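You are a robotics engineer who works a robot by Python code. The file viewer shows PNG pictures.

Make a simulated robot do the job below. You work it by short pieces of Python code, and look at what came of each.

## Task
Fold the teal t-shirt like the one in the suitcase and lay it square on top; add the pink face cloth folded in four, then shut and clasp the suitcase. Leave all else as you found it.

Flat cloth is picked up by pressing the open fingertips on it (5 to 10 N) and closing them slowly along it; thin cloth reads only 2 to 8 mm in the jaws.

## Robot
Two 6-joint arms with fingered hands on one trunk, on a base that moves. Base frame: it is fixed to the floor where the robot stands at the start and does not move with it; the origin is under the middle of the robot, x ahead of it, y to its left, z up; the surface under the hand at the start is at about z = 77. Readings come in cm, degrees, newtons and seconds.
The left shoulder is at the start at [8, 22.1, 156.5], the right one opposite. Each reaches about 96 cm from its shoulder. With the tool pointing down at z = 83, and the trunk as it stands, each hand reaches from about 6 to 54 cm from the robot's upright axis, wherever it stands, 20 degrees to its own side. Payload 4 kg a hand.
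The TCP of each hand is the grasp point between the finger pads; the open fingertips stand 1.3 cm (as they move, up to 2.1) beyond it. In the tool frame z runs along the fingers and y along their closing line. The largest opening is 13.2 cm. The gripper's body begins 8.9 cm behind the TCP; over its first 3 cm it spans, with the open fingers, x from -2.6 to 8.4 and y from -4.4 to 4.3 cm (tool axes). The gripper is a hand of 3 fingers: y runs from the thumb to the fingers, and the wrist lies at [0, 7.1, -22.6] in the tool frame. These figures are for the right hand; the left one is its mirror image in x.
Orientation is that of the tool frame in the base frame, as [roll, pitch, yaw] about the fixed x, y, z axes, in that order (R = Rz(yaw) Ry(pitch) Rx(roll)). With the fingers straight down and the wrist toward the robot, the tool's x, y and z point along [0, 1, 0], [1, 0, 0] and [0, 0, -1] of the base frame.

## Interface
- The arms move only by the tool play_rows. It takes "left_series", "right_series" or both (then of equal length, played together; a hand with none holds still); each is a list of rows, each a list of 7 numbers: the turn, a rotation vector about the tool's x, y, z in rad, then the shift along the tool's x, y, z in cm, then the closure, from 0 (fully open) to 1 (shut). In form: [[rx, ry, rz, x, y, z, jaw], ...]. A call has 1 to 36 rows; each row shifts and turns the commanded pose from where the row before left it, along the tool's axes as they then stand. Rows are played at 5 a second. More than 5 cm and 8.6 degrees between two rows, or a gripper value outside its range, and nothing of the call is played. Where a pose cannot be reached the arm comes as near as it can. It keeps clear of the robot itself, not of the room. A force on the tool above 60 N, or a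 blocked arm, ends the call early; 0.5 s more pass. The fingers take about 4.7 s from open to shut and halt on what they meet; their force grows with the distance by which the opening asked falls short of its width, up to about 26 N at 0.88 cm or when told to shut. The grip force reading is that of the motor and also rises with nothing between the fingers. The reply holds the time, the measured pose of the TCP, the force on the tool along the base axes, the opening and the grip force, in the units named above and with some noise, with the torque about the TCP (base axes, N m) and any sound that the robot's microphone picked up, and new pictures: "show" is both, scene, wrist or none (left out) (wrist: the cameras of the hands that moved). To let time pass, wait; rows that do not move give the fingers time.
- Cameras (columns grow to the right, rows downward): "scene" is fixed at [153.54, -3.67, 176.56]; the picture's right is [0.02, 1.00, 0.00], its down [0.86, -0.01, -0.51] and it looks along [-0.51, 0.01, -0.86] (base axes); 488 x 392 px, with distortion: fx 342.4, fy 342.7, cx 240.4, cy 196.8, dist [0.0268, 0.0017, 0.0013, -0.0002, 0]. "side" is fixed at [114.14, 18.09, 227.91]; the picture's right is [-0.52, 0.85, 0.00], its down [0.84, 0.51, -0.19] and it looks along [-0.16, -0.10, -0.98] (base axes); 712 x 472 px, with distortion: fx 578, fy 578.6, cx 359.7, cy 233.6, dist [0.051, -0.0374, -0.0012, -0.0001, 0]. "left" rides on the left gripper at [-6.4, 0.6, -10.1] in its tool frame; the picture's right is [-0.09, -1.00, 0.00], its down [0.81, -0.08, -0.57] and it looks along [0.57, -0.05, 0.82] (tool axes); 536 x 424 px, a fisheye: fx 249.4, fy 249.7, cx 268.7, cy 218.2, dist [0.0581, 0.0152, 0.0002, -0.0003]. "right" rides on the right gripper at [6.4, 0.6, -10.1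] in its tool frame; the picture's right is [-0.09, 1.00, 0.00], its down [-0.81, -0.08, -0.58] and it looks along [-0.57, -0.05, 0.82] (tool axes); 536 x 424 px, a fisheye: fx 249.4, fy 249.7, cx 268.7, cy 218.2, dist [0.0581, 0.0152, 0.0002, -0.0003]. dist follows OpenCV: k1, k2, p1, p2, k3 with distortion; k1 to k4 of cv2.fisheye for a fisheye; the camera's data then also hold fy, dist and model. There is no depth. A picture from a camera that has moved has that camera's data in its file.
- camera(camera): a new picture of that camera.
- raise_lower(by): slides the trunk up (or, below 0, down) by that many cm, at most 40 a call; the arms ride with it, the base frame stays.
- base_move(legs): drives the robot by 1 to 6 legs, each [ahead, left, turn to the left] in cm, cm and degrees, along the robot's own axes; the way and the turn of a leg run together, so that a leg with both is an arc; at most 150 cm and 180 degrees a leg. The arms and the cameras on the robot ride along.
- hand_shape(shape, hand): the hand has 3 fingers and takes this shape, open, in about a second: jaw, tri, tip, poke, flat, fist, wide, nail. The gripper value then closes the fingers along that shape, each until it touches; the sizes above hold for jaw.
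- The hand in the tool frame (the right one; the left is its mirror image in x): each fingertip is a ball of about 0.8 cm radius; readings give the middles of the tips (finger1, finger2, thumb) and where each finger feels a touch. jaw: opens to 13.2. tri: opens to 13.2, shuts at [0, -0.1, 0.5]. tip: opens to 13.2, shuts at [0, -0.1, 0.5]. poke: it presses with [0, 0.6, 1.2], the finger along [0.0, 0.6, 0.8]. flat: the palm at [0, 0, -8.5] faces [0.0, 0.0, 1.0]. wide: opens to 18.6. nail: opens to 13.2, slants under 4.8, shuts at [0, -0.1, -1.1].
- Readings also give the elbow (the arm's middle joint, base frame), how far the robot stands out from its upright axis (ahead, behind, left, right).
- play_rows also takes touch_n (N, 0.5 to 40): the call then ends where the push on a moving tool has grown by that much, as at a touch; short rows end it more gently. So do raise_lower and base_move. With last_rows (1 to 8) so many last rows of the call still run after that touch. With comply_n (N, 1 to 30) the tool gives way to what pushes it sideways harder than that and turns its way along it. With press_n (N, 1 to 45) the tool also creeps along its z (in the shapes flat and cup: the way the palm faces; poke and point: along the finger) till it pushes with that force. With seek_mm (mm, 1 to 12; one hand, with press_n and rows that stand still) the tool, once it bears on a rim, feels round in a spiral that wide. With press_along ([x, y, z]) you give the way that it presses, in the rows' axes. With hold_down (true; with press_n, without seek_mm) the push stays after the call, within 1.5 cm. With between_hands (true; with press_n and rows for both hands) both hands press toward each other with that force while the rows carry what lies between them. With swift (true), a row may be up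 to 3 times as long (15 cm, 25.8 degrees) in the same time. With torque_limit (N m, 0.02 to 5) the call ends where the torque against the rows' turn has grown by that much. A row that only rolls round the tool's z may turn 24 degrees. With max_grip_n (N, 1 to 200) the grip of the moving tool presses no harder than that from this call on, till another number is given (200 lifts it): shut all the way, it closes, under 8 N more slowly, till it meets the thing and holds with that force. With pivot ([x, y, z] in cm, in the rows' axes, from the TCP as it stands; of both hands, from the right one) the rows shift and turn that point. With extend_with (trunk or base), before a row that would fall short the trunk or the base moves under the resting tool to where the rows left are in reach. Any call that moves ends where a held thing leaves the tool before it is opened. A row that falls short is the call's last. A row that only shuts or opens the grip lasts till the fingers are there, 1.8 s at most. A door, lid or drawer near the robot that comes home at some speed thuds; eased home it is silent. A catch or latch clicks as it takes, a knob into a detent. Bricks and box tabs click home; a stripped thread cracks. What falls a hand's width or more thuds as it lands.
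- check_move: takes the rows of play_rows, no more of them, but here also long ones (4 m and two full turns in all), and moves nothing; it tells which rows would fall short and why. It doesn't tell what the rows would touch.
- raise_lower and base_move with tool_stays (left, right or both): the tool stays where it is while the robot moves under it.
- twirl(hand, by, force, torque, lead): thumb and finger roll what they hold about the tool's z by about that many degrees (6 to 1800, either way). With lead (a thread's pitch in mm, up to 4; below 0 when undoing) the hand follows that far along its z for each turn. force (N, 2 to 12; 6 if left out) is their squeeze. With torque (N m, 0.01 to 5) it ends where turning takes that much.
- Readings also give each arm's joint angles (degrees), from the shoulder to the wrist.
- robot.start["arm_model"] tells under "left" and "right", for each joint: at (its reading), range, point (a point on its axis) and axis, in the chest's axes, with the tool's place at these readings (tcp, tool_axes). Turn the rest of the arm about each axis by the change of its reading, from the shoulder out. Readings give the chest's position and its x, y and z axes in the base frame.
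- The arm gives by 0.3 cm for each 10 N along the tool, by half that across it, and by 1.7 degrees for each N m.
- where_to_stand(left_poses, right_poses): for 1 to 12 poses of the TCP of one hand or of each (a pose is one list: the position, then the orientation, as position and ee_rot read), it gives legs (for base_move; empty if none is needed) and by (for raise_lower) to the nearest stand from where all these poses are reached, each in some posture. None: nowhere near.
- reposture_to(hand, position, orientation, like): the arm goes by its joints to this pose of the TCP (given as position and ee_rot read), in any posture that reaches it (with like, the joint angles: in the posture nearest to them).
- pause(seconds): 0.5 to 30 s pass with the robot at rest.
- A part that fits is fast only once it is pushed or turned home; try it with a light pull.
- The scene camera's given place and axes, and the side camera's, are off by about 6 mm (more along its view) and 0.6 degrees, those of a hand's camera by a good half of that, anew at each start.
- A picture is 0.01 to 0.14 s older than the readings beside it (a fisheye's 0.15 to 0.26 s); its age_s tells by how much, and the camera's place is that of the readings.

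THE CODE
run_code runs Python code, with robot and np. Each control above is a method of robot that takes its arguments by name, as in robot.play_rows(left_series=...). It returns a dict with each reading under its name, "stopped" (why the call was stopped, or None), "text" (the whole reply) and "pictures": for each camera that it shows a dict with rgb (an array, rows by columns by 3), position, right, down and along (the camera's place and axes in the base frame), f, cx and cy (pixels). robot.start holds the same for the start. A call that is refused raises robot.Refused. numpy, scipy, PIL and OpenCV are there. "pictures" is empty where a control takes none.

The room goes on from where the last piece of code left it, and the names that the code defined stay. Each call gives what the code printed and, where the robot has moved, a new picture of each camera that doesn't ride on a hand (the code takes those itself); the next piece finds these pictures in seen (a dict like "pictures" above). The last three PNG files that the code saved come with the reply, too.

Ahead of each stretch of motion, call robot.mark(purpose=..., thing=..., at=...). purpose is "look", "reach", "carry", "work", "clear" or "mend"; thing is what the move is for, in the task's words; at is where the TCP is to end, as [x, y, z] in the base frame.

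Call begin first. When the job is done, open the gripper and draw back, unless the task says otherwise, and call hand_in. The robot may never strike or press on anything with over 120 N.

Request:
begin()

```text
The code runs in /workdir/runs/start0.
clock: 0.0
left_position: [48.72, 29.01, 86.92]
left_ee_rot: [180.0, 0.0, 90.0]
left_ft_force: [0.0, 0.0, 0.0]
left_wrist_torque: [0.0, 0.0, 0.0]
left_gripper_width: 13.2
left_grip_force: 0.1
left_shape: jaw
left_fingertips: [[-1.28, 7.36, 0.55], [1.25, 7.41, 0.51], [-0.06, -7.5, 0.38]]
left_joint angles: [8.3, 19.4, 0.0, 55.2, -5.8, -114.1, -8.7]
left_elbow: [23.79, 24.4, 122.4]
right_position: [55.03, -13.61, 91.36]
right_ee_rot: [-179.9, 0.0, 90.0]
right_ft_force: [0.0, 0.0, 0.0]
right_wrist_torque: [0.0, 0.0, 0.0]
right_gripper_width: 13.2
right_grip_force: 0.1
right_shape: jaw
right_fingertips: [[1.17, 7.41, 0.44], [-1.06, 7.42, 0.43], [0.0, -7.44, 0.4]]
right_joint angles: [-8.9, 30.3, 0.0, 45.8, 6.3, -115.4, 9.6]
right_elbow: [29.9, -18.7, 126.0]
trunk travel left (down, up): [-81.8, 2.2]
robot x, y, heading: [-0.04, 0.08, -0.1]
stands out: [68.0, 29.0, 33.0, 30.0]
chest position: [0.46, 0.06, 156.5]
chest axes: [[1.0, 0.0, -0.0029], [0.0, 1.0, -0.0004], [0.0029, 0.0004, 1.0]]
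at 0 s; pictures: scene, side
```

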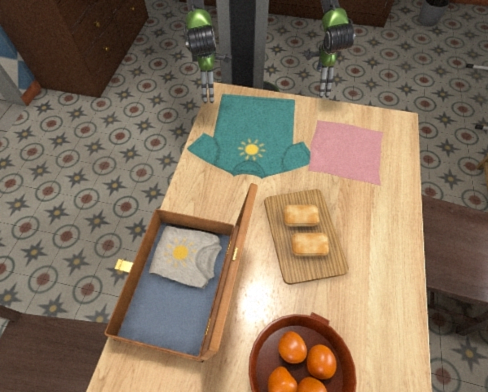

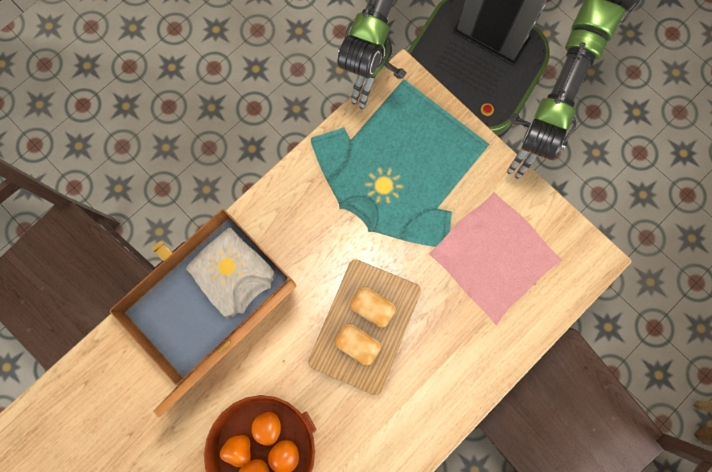

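```python
import cv2, os
from PIL import Image
print(robot.start.keys())
for k,v in robot.start['pictures'].items():
    print(k,{a:(b if a!='rgb' else b.shape) for a,b in v.items()})
print(robot.start['arm_model'])
def save(rgb,name,scale=2,box=None):
    im=Image.fromarray(np.asarray(rgb).astype(np.uint8))
    if box: im=im.crop(box)
    im=im.resize((int(im.width*scale),int(im.height*scale)),Image.LANCZOS)
    im.save(name)
P0=robot.start['pictures']
save(P0['side']['rgb'],'a.png',5,(90,190,320,430))
save(P0['scene']['rgb'],'b.png',6,(90,170,280,375))
save(P0['side']['rgb'],'c.png',4,(290,40,600,340))
print(os.getcwd())
```

```text
dict_keys(['stopped', 'text', 'clock', 'left_position', 'left_ee_rot', 'left_ft_force', 'left_wrist_torque', 'left_gripper_width', 'left_grip_force', 'left_shape', 'left_fingertips', 'left_joint angles', 'left_elbow', 'right_position', 'right_ee_rot', 'right_ft_force', 'right_wrist_torque', 'right_gripper_width', 'right_grip_force', 'right_shape', 'right_fingertips', 'right_joint angles', 'right_elbow', 'trunk travel left (down, up)', 'robot x, y, heading', 'stands out', 'chest position', 'chest axes', 'pictures', 'arm_model'])
scene {'position': array([153.54,  -3.67, 176.56]), 'right': array([0.0173, 0.9999, 0.    ]), 'down': array([ 0.8603, -0.0148, -0.5095]), 'along': array([-0.5094,  0.0088, -0.8605]), 'f': 342.4, 'cx': 240.4, 'cy': 196.8, 'fy': 342.7, 'dist': array([ 0.0268,  0.0017,  0.0013, -0.0002,  0.    ]), 'model': 'radial', 'age_s': 0.096, 'rgb': (392, 488, 3)}
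right {'position': array([ 55.66,  -7.14, 101.54]), 'right': array([ 0.9957, -0.0928, -0.0012]), 'down': array([-0.0753, -0.8146,  0.575 ]), 'along': array([-0.0543, -0.5725, -0.8181]), 'f': 249.4, 'cx': 268.7, 'cy': 218.2, 'fy': 249.7, 'dist': array([ 0.0581,  0.0152,  0.0002, -0.0003]), 'model': 'fisheye', 'age_s': 0.198, 'rgb': (424, 536, 3)}
left {'position': array([49.25, 22.62, 97.02]), 'right': array([-9.957e-01, -9.230e-02,  3.000e-04]), 'down': array([-0.0753,  0.8148,  0.5748]), 'along': array([-0.0533,  0.5723, -0.8182]), 'f': 249.4, 'cx': 268.7, 'cy': 218.2, 'fy': 249.7, 'dist': array([ 0.0581,  0.0152,  0.0002, -0.0003]), 'model': 'fisheye', 'age_s': 0.229, 'rgb': (424, 536, 3)}
side {'position': array([114.14,  18.09, 227.91]), 'right': array([-0.5227,  0.8525,  0.    ]), 'down': array([ 0.8367,  0.513 , -0.1917]), 'along': array([-0.1634, -0.1002, -0.9815]), 'f': 578.0, 'cx': 359.7, 'cy': 233.6, 'fy': 578.6, 'dist': array([ 0.051 , -0.0374, -0.0012, -0.0001,  0.    ]), 'model': 'radial', 'age_s': 0.097, 'rgb': (472, 712, 3)}
{'left': {'at': [8.26, 19.36, 0.0, 55.24, -5.79, -114.06, -8.74], 'range': [[-107.0, 107.0], [-66.0, 124.0], [0.0, 0.0], [2.0, 147.0], [-164.0, 164.0], [-115.0, 115.0], [-172.0, 172.0]], 'point': [[7.51, 22.02, 10.41], [7.54, 22.02, 0.04], [11.26, 22.56, -10.56], [23.49, 24.33, -34.03], [32.95, 25.71, -40.56], [55.16, 28.93, -46.67], [50.69, 28.94, -52.06]], 'axis': [[-0.0029, -0.0004, 1.0], [0.1437, -0.9896, 0.0], [0.0, 0.0, 0.0], [0.1437, -0.9896, 0.0], [-0.9549, -0.1386, 0.2626], [0.1167, -0.9884, -0.0973], [0.6386, -0.0003, 0.7696]], 'slides': [False, False, False, False, False, False, False], 'tcp': [48.21, 28.94, -69.27], 'tool_axes': [[0.0002, 1.0, 0.0003], [1.0, -0.0002, 0.0055], [0.0055, 0.0003, -1.0]]}, 'right': {'at': [-8.9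, 30.27, 0.0, 45.75, 6.33, -115.45, 9.56], 'range': [[-107.0, 107.0], [-66.0, 124.0], [0.0, 0.0], [2.0, 147.0], [-164.0, 164.0], [-115.0, 115.0], [-172.0, 172.0]], 'point': [[7.51, -22.15, 10.39], [7.54, -22.15, 0.03], [13.17, -21.26, -9.67], [29.54, -18.7, -30.38], [39.15, -17.2, -36.68], [61.46, -13.71, -42.23], [56.99, -13.7, -47.61]], 'axis': [[0.0029, 0.0004, -1.0], [0.1547, -0.988, 0.0001], [0.0, 0.0, 0.0], [0.1547, -0.988, 0.0001], [0.9594, 0.1502, -0.2387], [0.1278, -0.986, -0.1069], [-0.6393, 0.0006, -0.769]], 'slides': [False, False, False, False, False, False, False], 'tcp': [54.49, -13.69, -64.82], 'tool_axes': [[-0.0001, 1.0, 0.0008], [1.0, 0.0001, 0.0046], [0.0046, 0.0008, -1.0]]}}
/workdir/runs/start0
at 0 s; pictures: a.png, b.png, c.png
```

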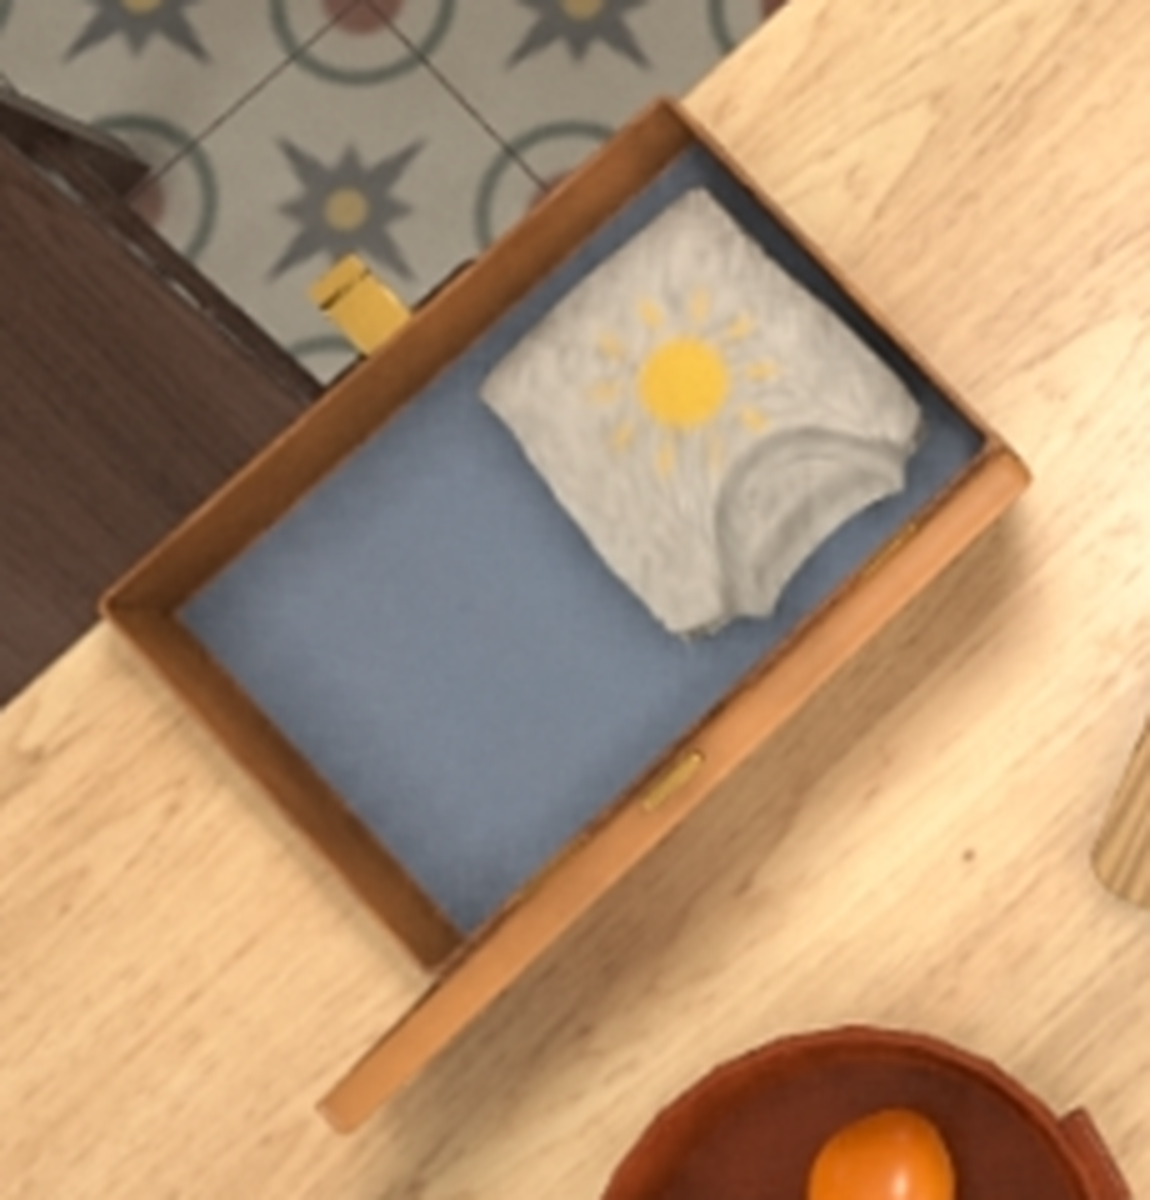

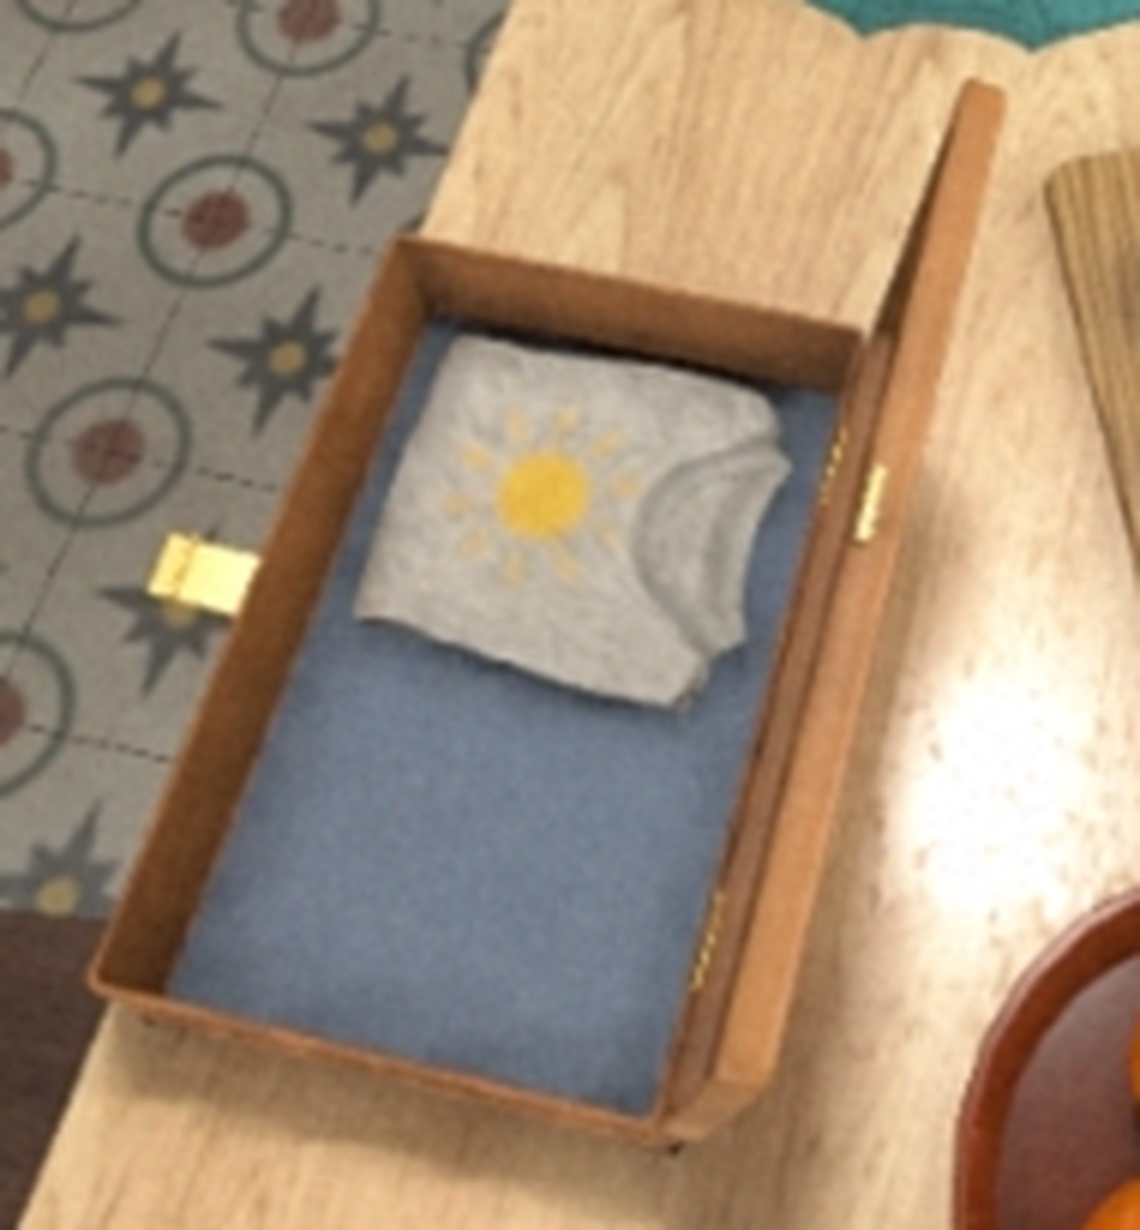

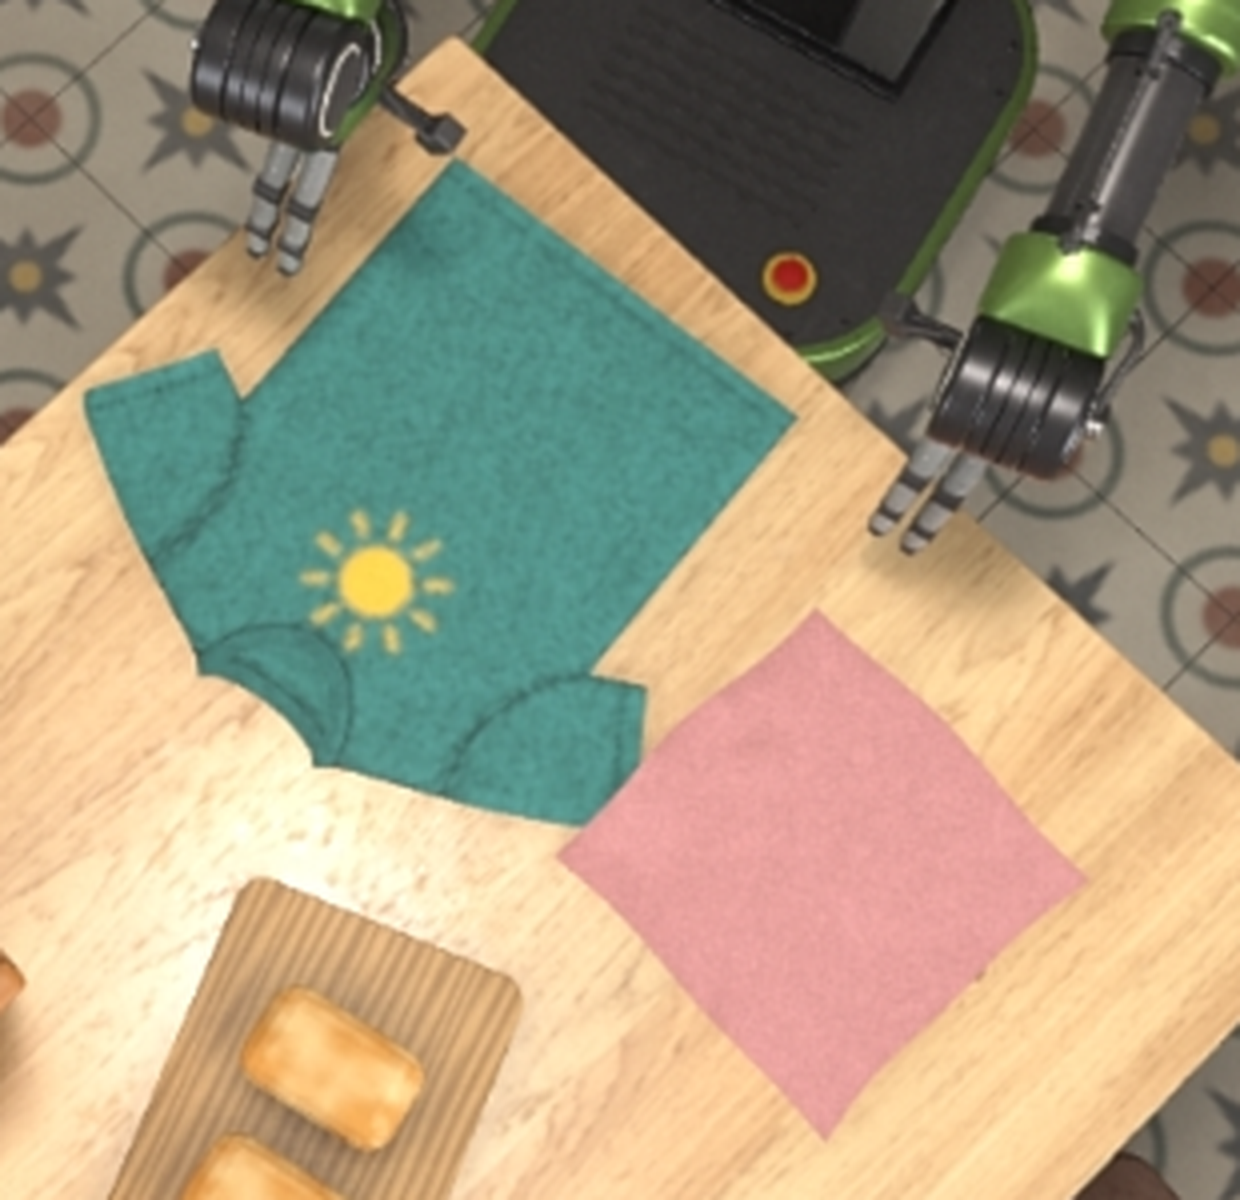

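```python
def proj(c,P):
    P=np.asarray(P,float); d=P-c['position']
    x=d@c['right']; y=d@c['down']; z=d@c['along']
    k=c['dist']
    if c['model']=='fisheye':
        r=np.hypot(x,y); th=np.arctan2(r,z)
        td=th*(1+k[0]*th**2+k[1]*th**4+k[2]*th**6+k[3]*th**8)
        s=td/np.maximum(r,1e-9); xd=x*s; yd=y*s
    else:
        a=x/z;b=y/z;r2=a*a+b*b; rad=1+k[0]*r2+k[1]*r2**2+k[4]*r2**3
        xd=a*rad+2*k[2]*a*b+k[3]*(r2+2*a*a); yd=b*rad+k[2]*(r2+2*b*b)+2*k[3]*a*b
    return np.stack([c['f']*xd+c['cx'],c['fy']*yd+c['cy']],-1)
def ray(c,u,v):
    K=np.array([[c['f'],0,c['cx']],[0,c['fy'],c['cy']],[0,0,1]])
    if c['model']=='fisheye':
        xd=(u-c['cx'])/c['f']; yd=(v-c['cy'])/c['fy']; td=np.hypot(xd,yd); th=td;k=c['dist']
        for _ in range(30): th=td/(1+k[0]*th**2+k[1]*th**4+k[2]*th**6+k[3]*th**8)
        s=np.sin(th)/max(td,1e-9); d=xd*s*c['right']+yd*s*c['down']+np.cos(th)*c['along']
    else:
        a,b=cv2.undistortPoints(np.array([[[u,v]]],float),K,np.array(c['dist'],float))[0,0]
        d=a*c['right']+b*c['down']+c['along']
    return d/np.linalg.norm(d)
def onz(c,u,v,z):
    d=ray(c,u,v); return c['position']+d*(z-c['position'][2])/d[2]
def tri(*obs):
    A=np.zeros((3,3));b=np.zeros(3)
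    for c,u,v in obs:
        d=ray(c,u,v);M=np.eye(3)-np.outer(d,d);A+=M;b+=M@c['position']
    p=np.linalg.solve(A,b)
    return p.round(2),[round(float(np.linalg.norm(np.cross(p-c['position'],ray(c,u,v)))),2) for c,u,v in obs]
def top(c,x0,x1,y0,y1,z=77,s=12,name=None,grid=5,pts=None):
    # x up, y left
    H=int((x1-x0)*s);W=int((y1-y0)*s)
    X=x1-(np.arange(H)+.5)/s; Y=y1-(np.arange(W)+.5)/s
    XX,YY=np.meshgrid(X,Y,indexing='ij')
    uv=proj(c,np.stack([XX,YY,np.full_like(XX,z)],-1)).astype(np.float32)
    im=cv2.remap(np.ascontiguousarray(c['rgb']).astype(np.uint8),uv[...,0],uv[...,1],cv2.INTER_CUBIC)
    raw=im.copy()
    if grid:
        ov=im.copy()
        for x in np.arange(np.ceil(x0/grid)*grid,x1,grid):
            r=int((x1-x)*s); cv2.line(ov,(0,r),(W,r),(0,0,0),1)
        for y in np.arange(np.ceil(y0/grid)*grid,y1,grid):
            q=int((y1-y)*s); cv2.line(ov,(q,0),(q,H),(0,0,0),1)
        im=cv2.addWeighted(ov,.3,im,.7,0)
        for x in np.arange(np.ceil(x0/grid)*grid,x1,grid):
            r=int((x1-x)*s); cv2.putText(im,'%g'%x,(2,r-2),0,.45,(0,0,255),1,cv2.LINE_AA)
        for y in np.arange(np.ceil(y0/grid)*grid,y1,grid):
            q=int((y1-y)*s); cv2.putText(im,'%g'%y,(q+2,12),0,.45,(0,0,255),1,cv2.LINE_AA)
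    if pts is not None:
        for p in pts: cv2.circle(im,(int((y1-p[1])*s),int((x1-p[0])*s)),4,(255,0,0),-1)
    if name: Image.fromarray(im).save(name)
    return raw
top(P0['side'],30,150,-55,65,77,9,'a.png')
top(P0['scene'],30,150,-55,65,77,9,'b.png')
im=np.hstack([P0['left']['rgb'],P0['right']['rgb']]); save(im,'c.png',1.6)
```

```text
at 0 s; pictures: a.png, b.png, c.png
```

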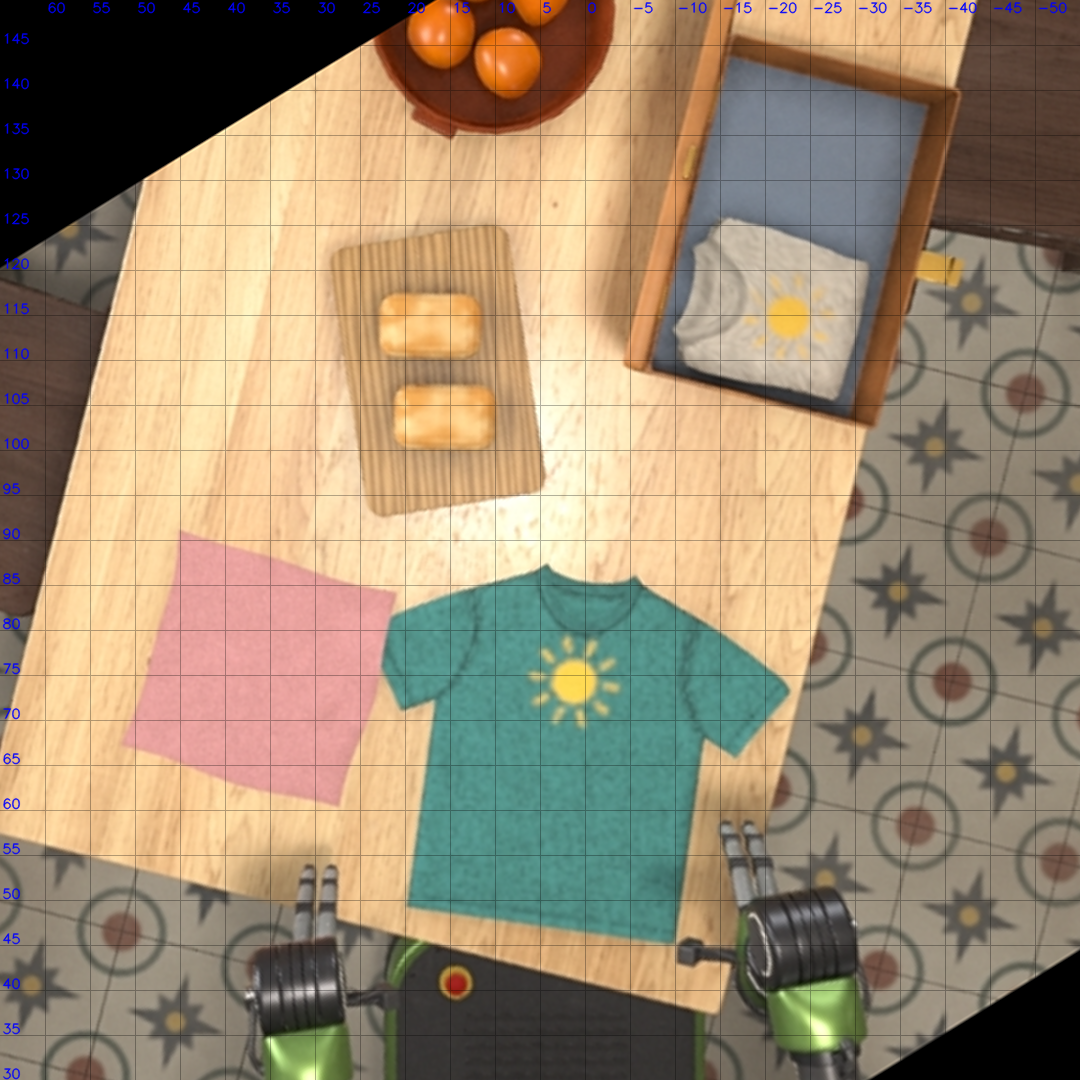

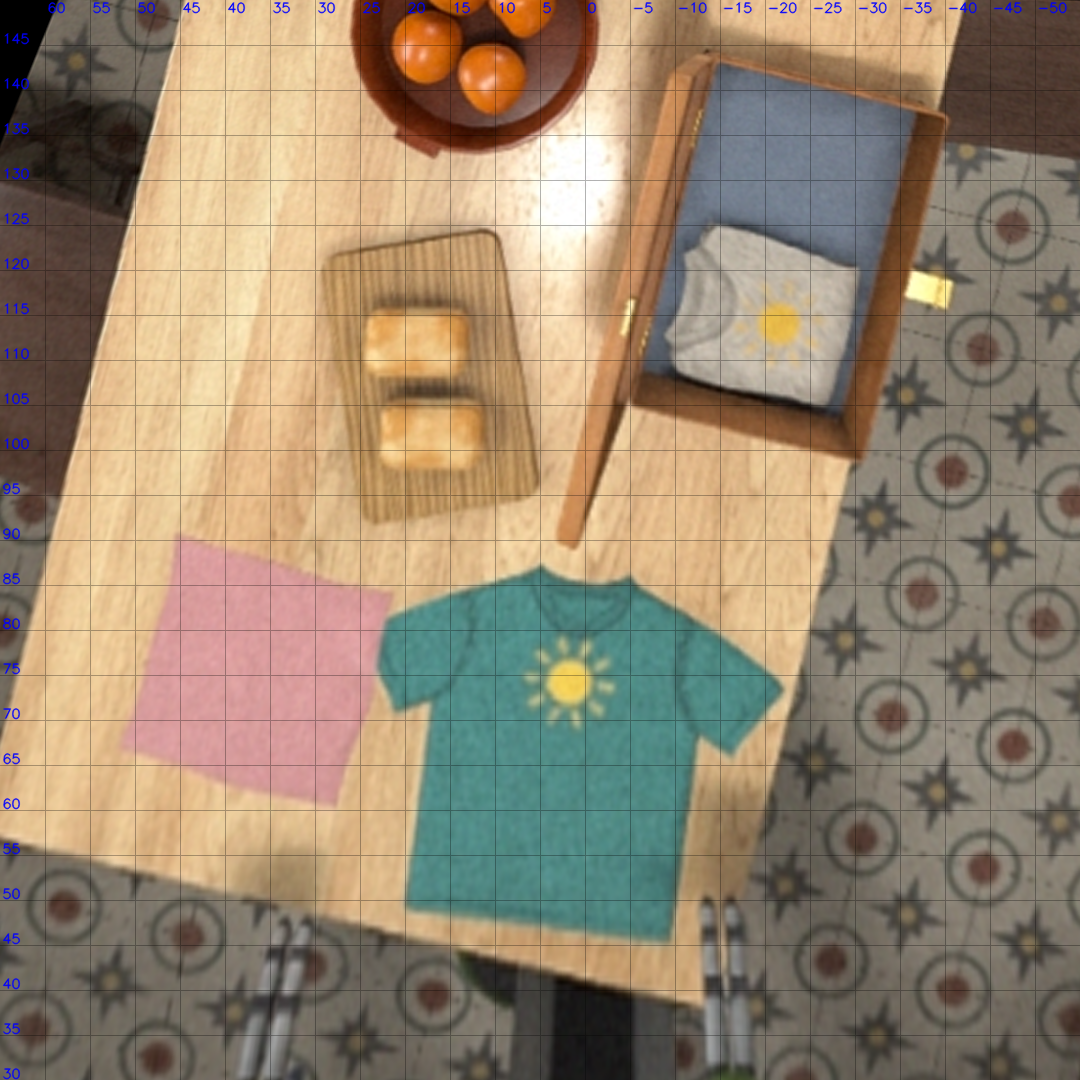

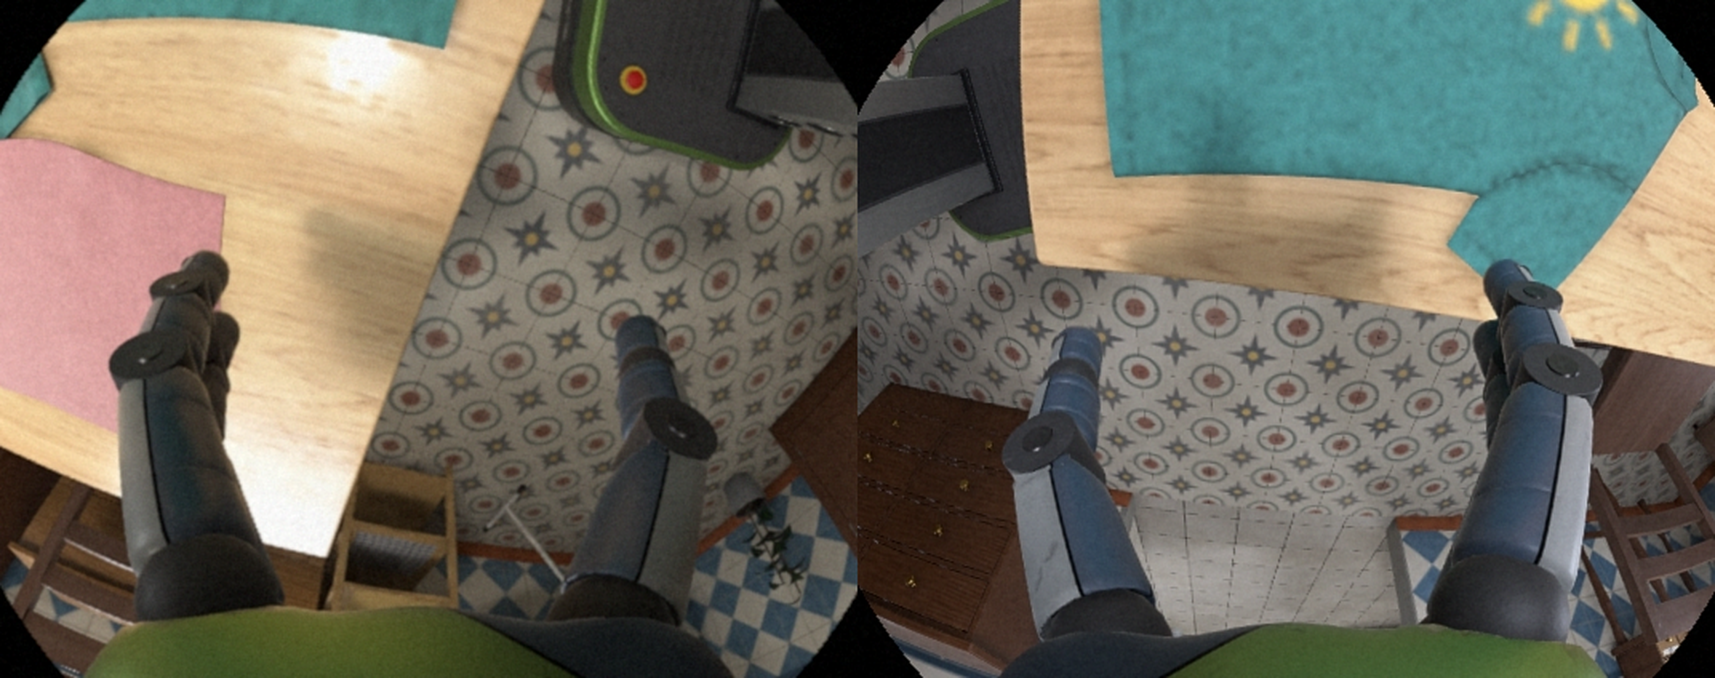

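```python
import time
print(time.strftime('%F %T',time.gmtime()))
def avg(cam,n=8):
    ps=[robot.camera(camera=cam)['pictures'][cam] for _ in range(n)]
    c=dict(ps[-1]); c['rgb']=np.mean([p['rgb'].astype(float) for p in ps],0).round().astype(np.uint8); return c
S0=avg('side'); C0=avg('scene')
def sd(u,v): return (S0,90+u/5-.5,190+v/5-.5)
def sc(u,v): return (C0,90+u/6-.5,170+v/6-.5)
pairs={'rim near front':((665,100),(397,238)),'rim far front':((103,606),(92,986)),'rim near back':((992,437),(866,332)),'rim far back':((432,972),(660,1135)),
'floor near front':((697,143),(430,316)),'floor far front':((178,612),(168,993)),'sun':((683,383),(543,495)),
'lid near':((1030,478),(1003,92)),'lid near in':((1005,445),(968,80)),'lid far':((345,1133),(768,1085)),'lid far in':((318,1107),(718,1078)),'catch':((672,782),(872,503)),
'clasp tip a':((352,254),(170,533)),'clasp tip b':((310,295),(150,590)),'clasp root a':((410,315),(260,555)),
'smp c1':((702,188),(455,335)),'smp c2':((481,392),(357,616)),'smp c3':((685,637),(682,708)),'smp c4':((922,410),(768,392)),'neck a':((905,487),(792,465)),'neck b':((770,615),(745,642))}
for k,(a,b) in pairs.items(): print(k,*tri(sd(*a),sc(*b)))
top(C0,-90,190,-200,120,0,3.6,'a.png',grid=20)
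top(S0,-60,220,-160,120,0,3.6,'b.png',grid=20)
save(C0['rgb'],'c.png',2.6)
print(robot.camera(camera='side')['clock'])
```

```text
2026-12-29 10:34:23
rim near front [103.3  -28.85  85.31] [0.39, 0.39]
rim far front [138.38 -37.61  85.38] [0.51, 0.51]
rim near back [109.18  -5.32  85.92] [0.52, 0.52]
rim far back [144.35 -13.91  85.93] [0.67, 0.67]
floor near front [103.76 -28.71  77.43] [0.39, 0.39]
floor far front [137.72 -36.52  79.37] [0.59, 0.59]
sun [114.83 -21.57  79.42] [0.43, 0.43]
lid near [110.55   0.63 109.46] [0.24, 0.24]
lid near in [109.99  -0.84 109.57] [0.38, 0.38]
lid far [145.65  -7.89 110.72] [0.36, 0.36]
lid far in [145.43  -9.37 110.58] [0.35, 0.35]
catch [128.04  -4.59 111.38] [0.26, 0.26]
clasp tip a [117.99 -38.39  83.33] [0.4, 0.4]
clasp tip b [120.79 -38.87  83.43] [0.45, 0.45]
clasp root a [119.06 -34.13  83.1 ] [0.48, 0.48]
smp c1 [105.72 -26.77  79.  ] [0.27, 0.27]
smp c2 [120.63 -30.35  78.66] [0.45, 0.45]
smp c3 [125.58 -14.22  79.29] [0.45, 0.45]
smp c4 [109.61 -10.31  79.83] [0.36, 0.36]
neck a [113.37  -9.03  79.18] [0.33, 0.33]
neck b [122.42 -11.26  79.14] [0.39, 0.39]
Traceback (most recent call last):
  File "code3", line 19, in <module>
    print(robot.camera(camera='side')['clock'])
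          ~~~~~~~~~~~~~~~~~~~~~~~~~~~^^^^^^^^^
KeyError: 'clock'
at 0 s; pictures: a.png, b.png, c.png
```

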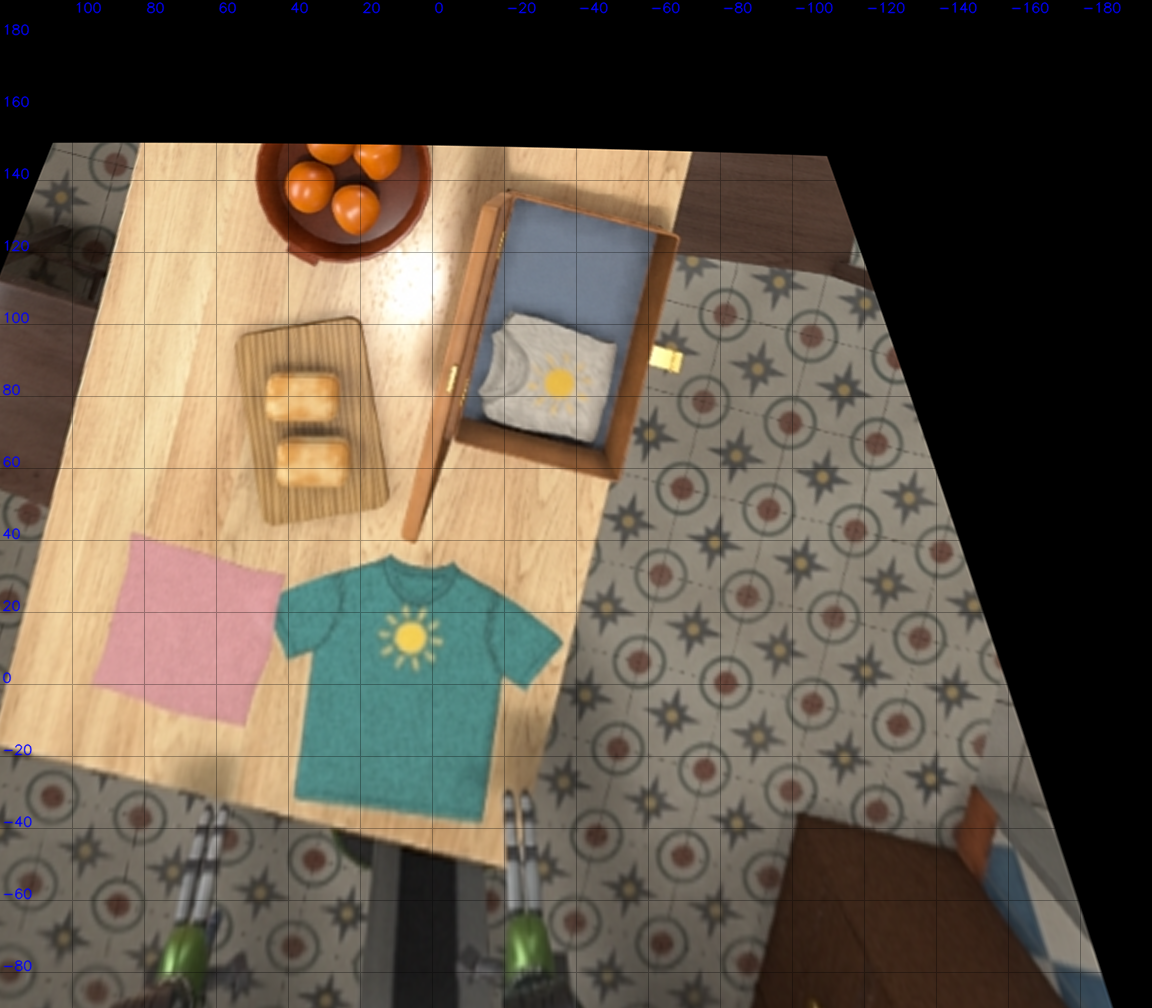

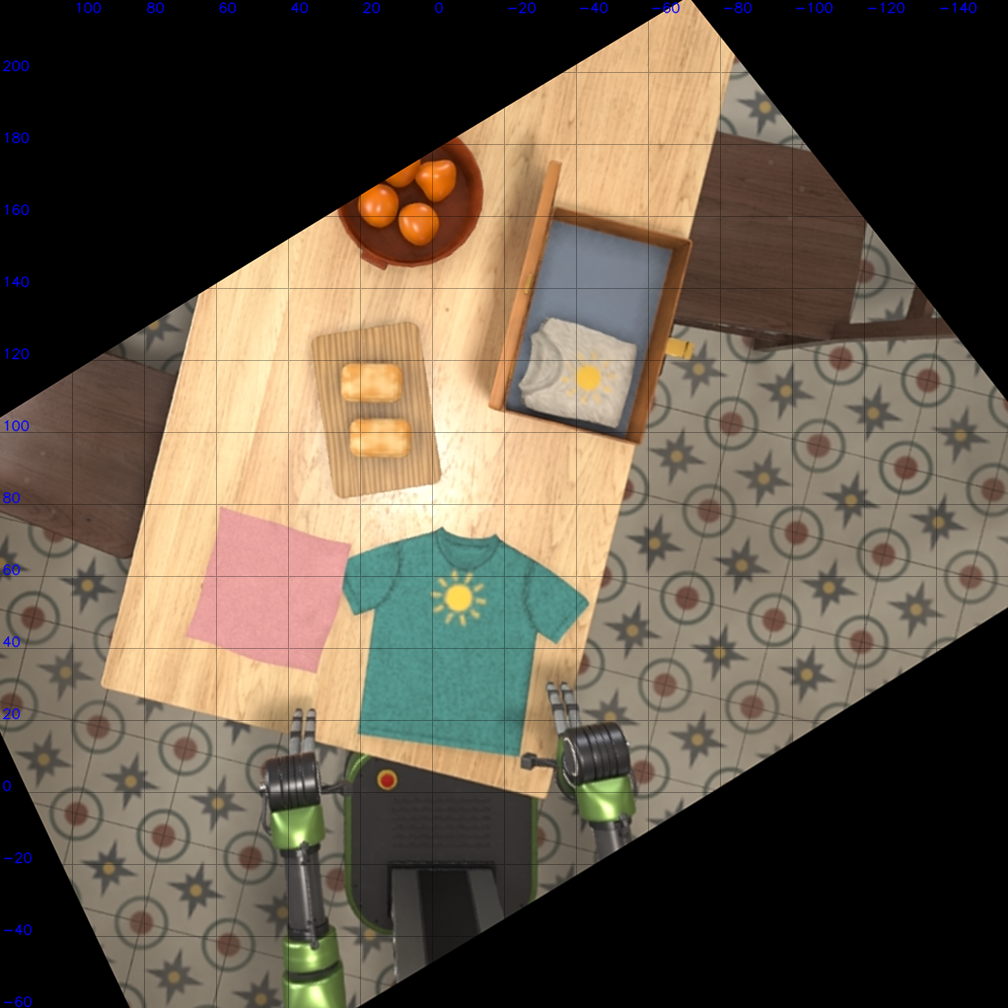

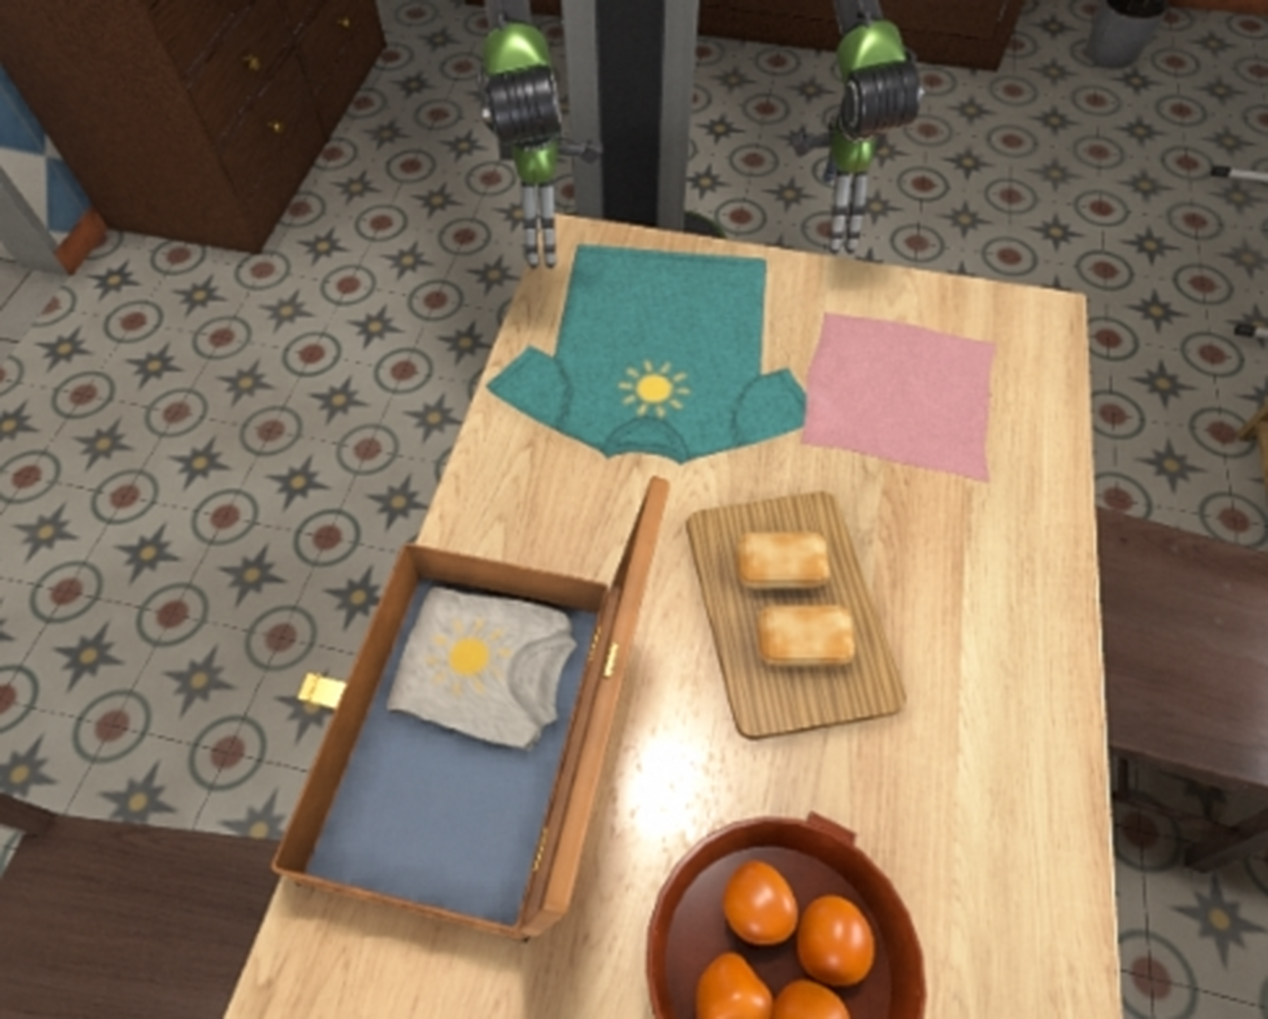

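```python
from scipy.spatial.transform import Rotation as Rot, Slerp
from scipy.optimize import least_squares
# table edges
def fitedge():
    pts=[onz(S0,290+u/4-.5,40+v/4-.5,77) for u,v in [(452,35),(0,445),(1240,765)]]
    pts+= [onz(S0,90+u/5-.5,190+v/5-.5,77) for u,v in [(790,0),(0,712)]]
    return np.array(pts)
E=fitedge(); print(E.round(1))
print(np.degrees(np.arctan2(*(E[4]-E[0])[[1,0]])), np.degrees(np.arctan2(*(E[2]-E[0])[[1,0]])))
TH=np.radians(-13.8); O=np.array([37.5,-14.3,0])
# work frame W: X = into the table from its right side (b), Y = toward the table's near end (-a), z up
RW=Rot.from_euler('z',TH+np.pi/2).as_matrix()
def W2B(p): return O+np.asarray(p,float)@RW.T
def B2W(p): return (np.asarray(p,float)-O)@RW
def camW(c):
    d=dict(c); d['position']=B2W(c['position'])
    for k in('right','down','along'): d[k]=np.asarray(c[k])@RW
    return d
SW=camW(S0); CW=camW(C0)
top(SW,-10,75,-70,5,77.2,14,'a.png')
top(SW,-10,35,-110,-62,79.3,22,'b.png',grid=2)
top(CW,-10,35,-110,-62,79.3,22,'c.png',grid=2)
AM=robot.start['arm_model']
def fk(h,q):
    m=AM[h]; R=np.eye(3);t=np.zeros(3); pts=[]
    for i in range(7):
        a=np.array(m['axis'][i]);p=np.array(m['point'][i]); pts.append(R@p+t)
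        if i==2: continue
        Ri=Rot.from_rotvec(a/np.linalg.norm(a)*np.radians(q[i]-m['at'][i])).as_matrix()
        t=t+R@(p-Ri@p); R=R@Ri
    return R@np.array(m['tcp'])+t, R@np.array(m['tool_axes']).T, np.array(pts)
for h in('left','right'):
    p,R,pts=fk(h,[0,0,0,0,0,0,0]); print(h,p.round(1),R.round(2),pts.round(1))
```

```text
[[ 37.4 -14.8  77. ]
 [ 79.4 -25.7  77. ]
 [ 55.3  56.3  77. ]
 [ 94.5 -29.4  77. ]
 [146.8 -42.7  77. ]]
-14.286635609586833 75.88069040783917
left [ 16.9  22.1 -93.5] [[-0.    0.76  0.65]
 [ 1.   -0.    0.  ]
 [ 0.    0.65 -0.76]] [[  7.5  22.   10.4]
 [  7.5  22.    0. ]
 [  7.6  22.  -11.2]
 [ 11.4  22.  -37.4]
 [  7.7  22.  -48.4]
 [  7.8  22.  -71.7]
 [  7.8  22.1 -78.7]]
right [ 16.9 -22.1 -93.5] [[-0.    0.76  0.65]
 [ 1.   -0.    0.  ]
 [ 0.    0.65 -0.76]] [[  7.5 -22.2  10.4]
 [  7.5 -22.1   0. ]
 [  7.6 -22.1 -11.2]
 [ 11.4 -22.1 -37.5]
 [  7.7 -22.1 -48.4]
 [  7.7 -22.1 -71.7]
 [  7.8 -22.1 -78.7]]
at 0 s; pictures: a.png, b.png, c.png
```

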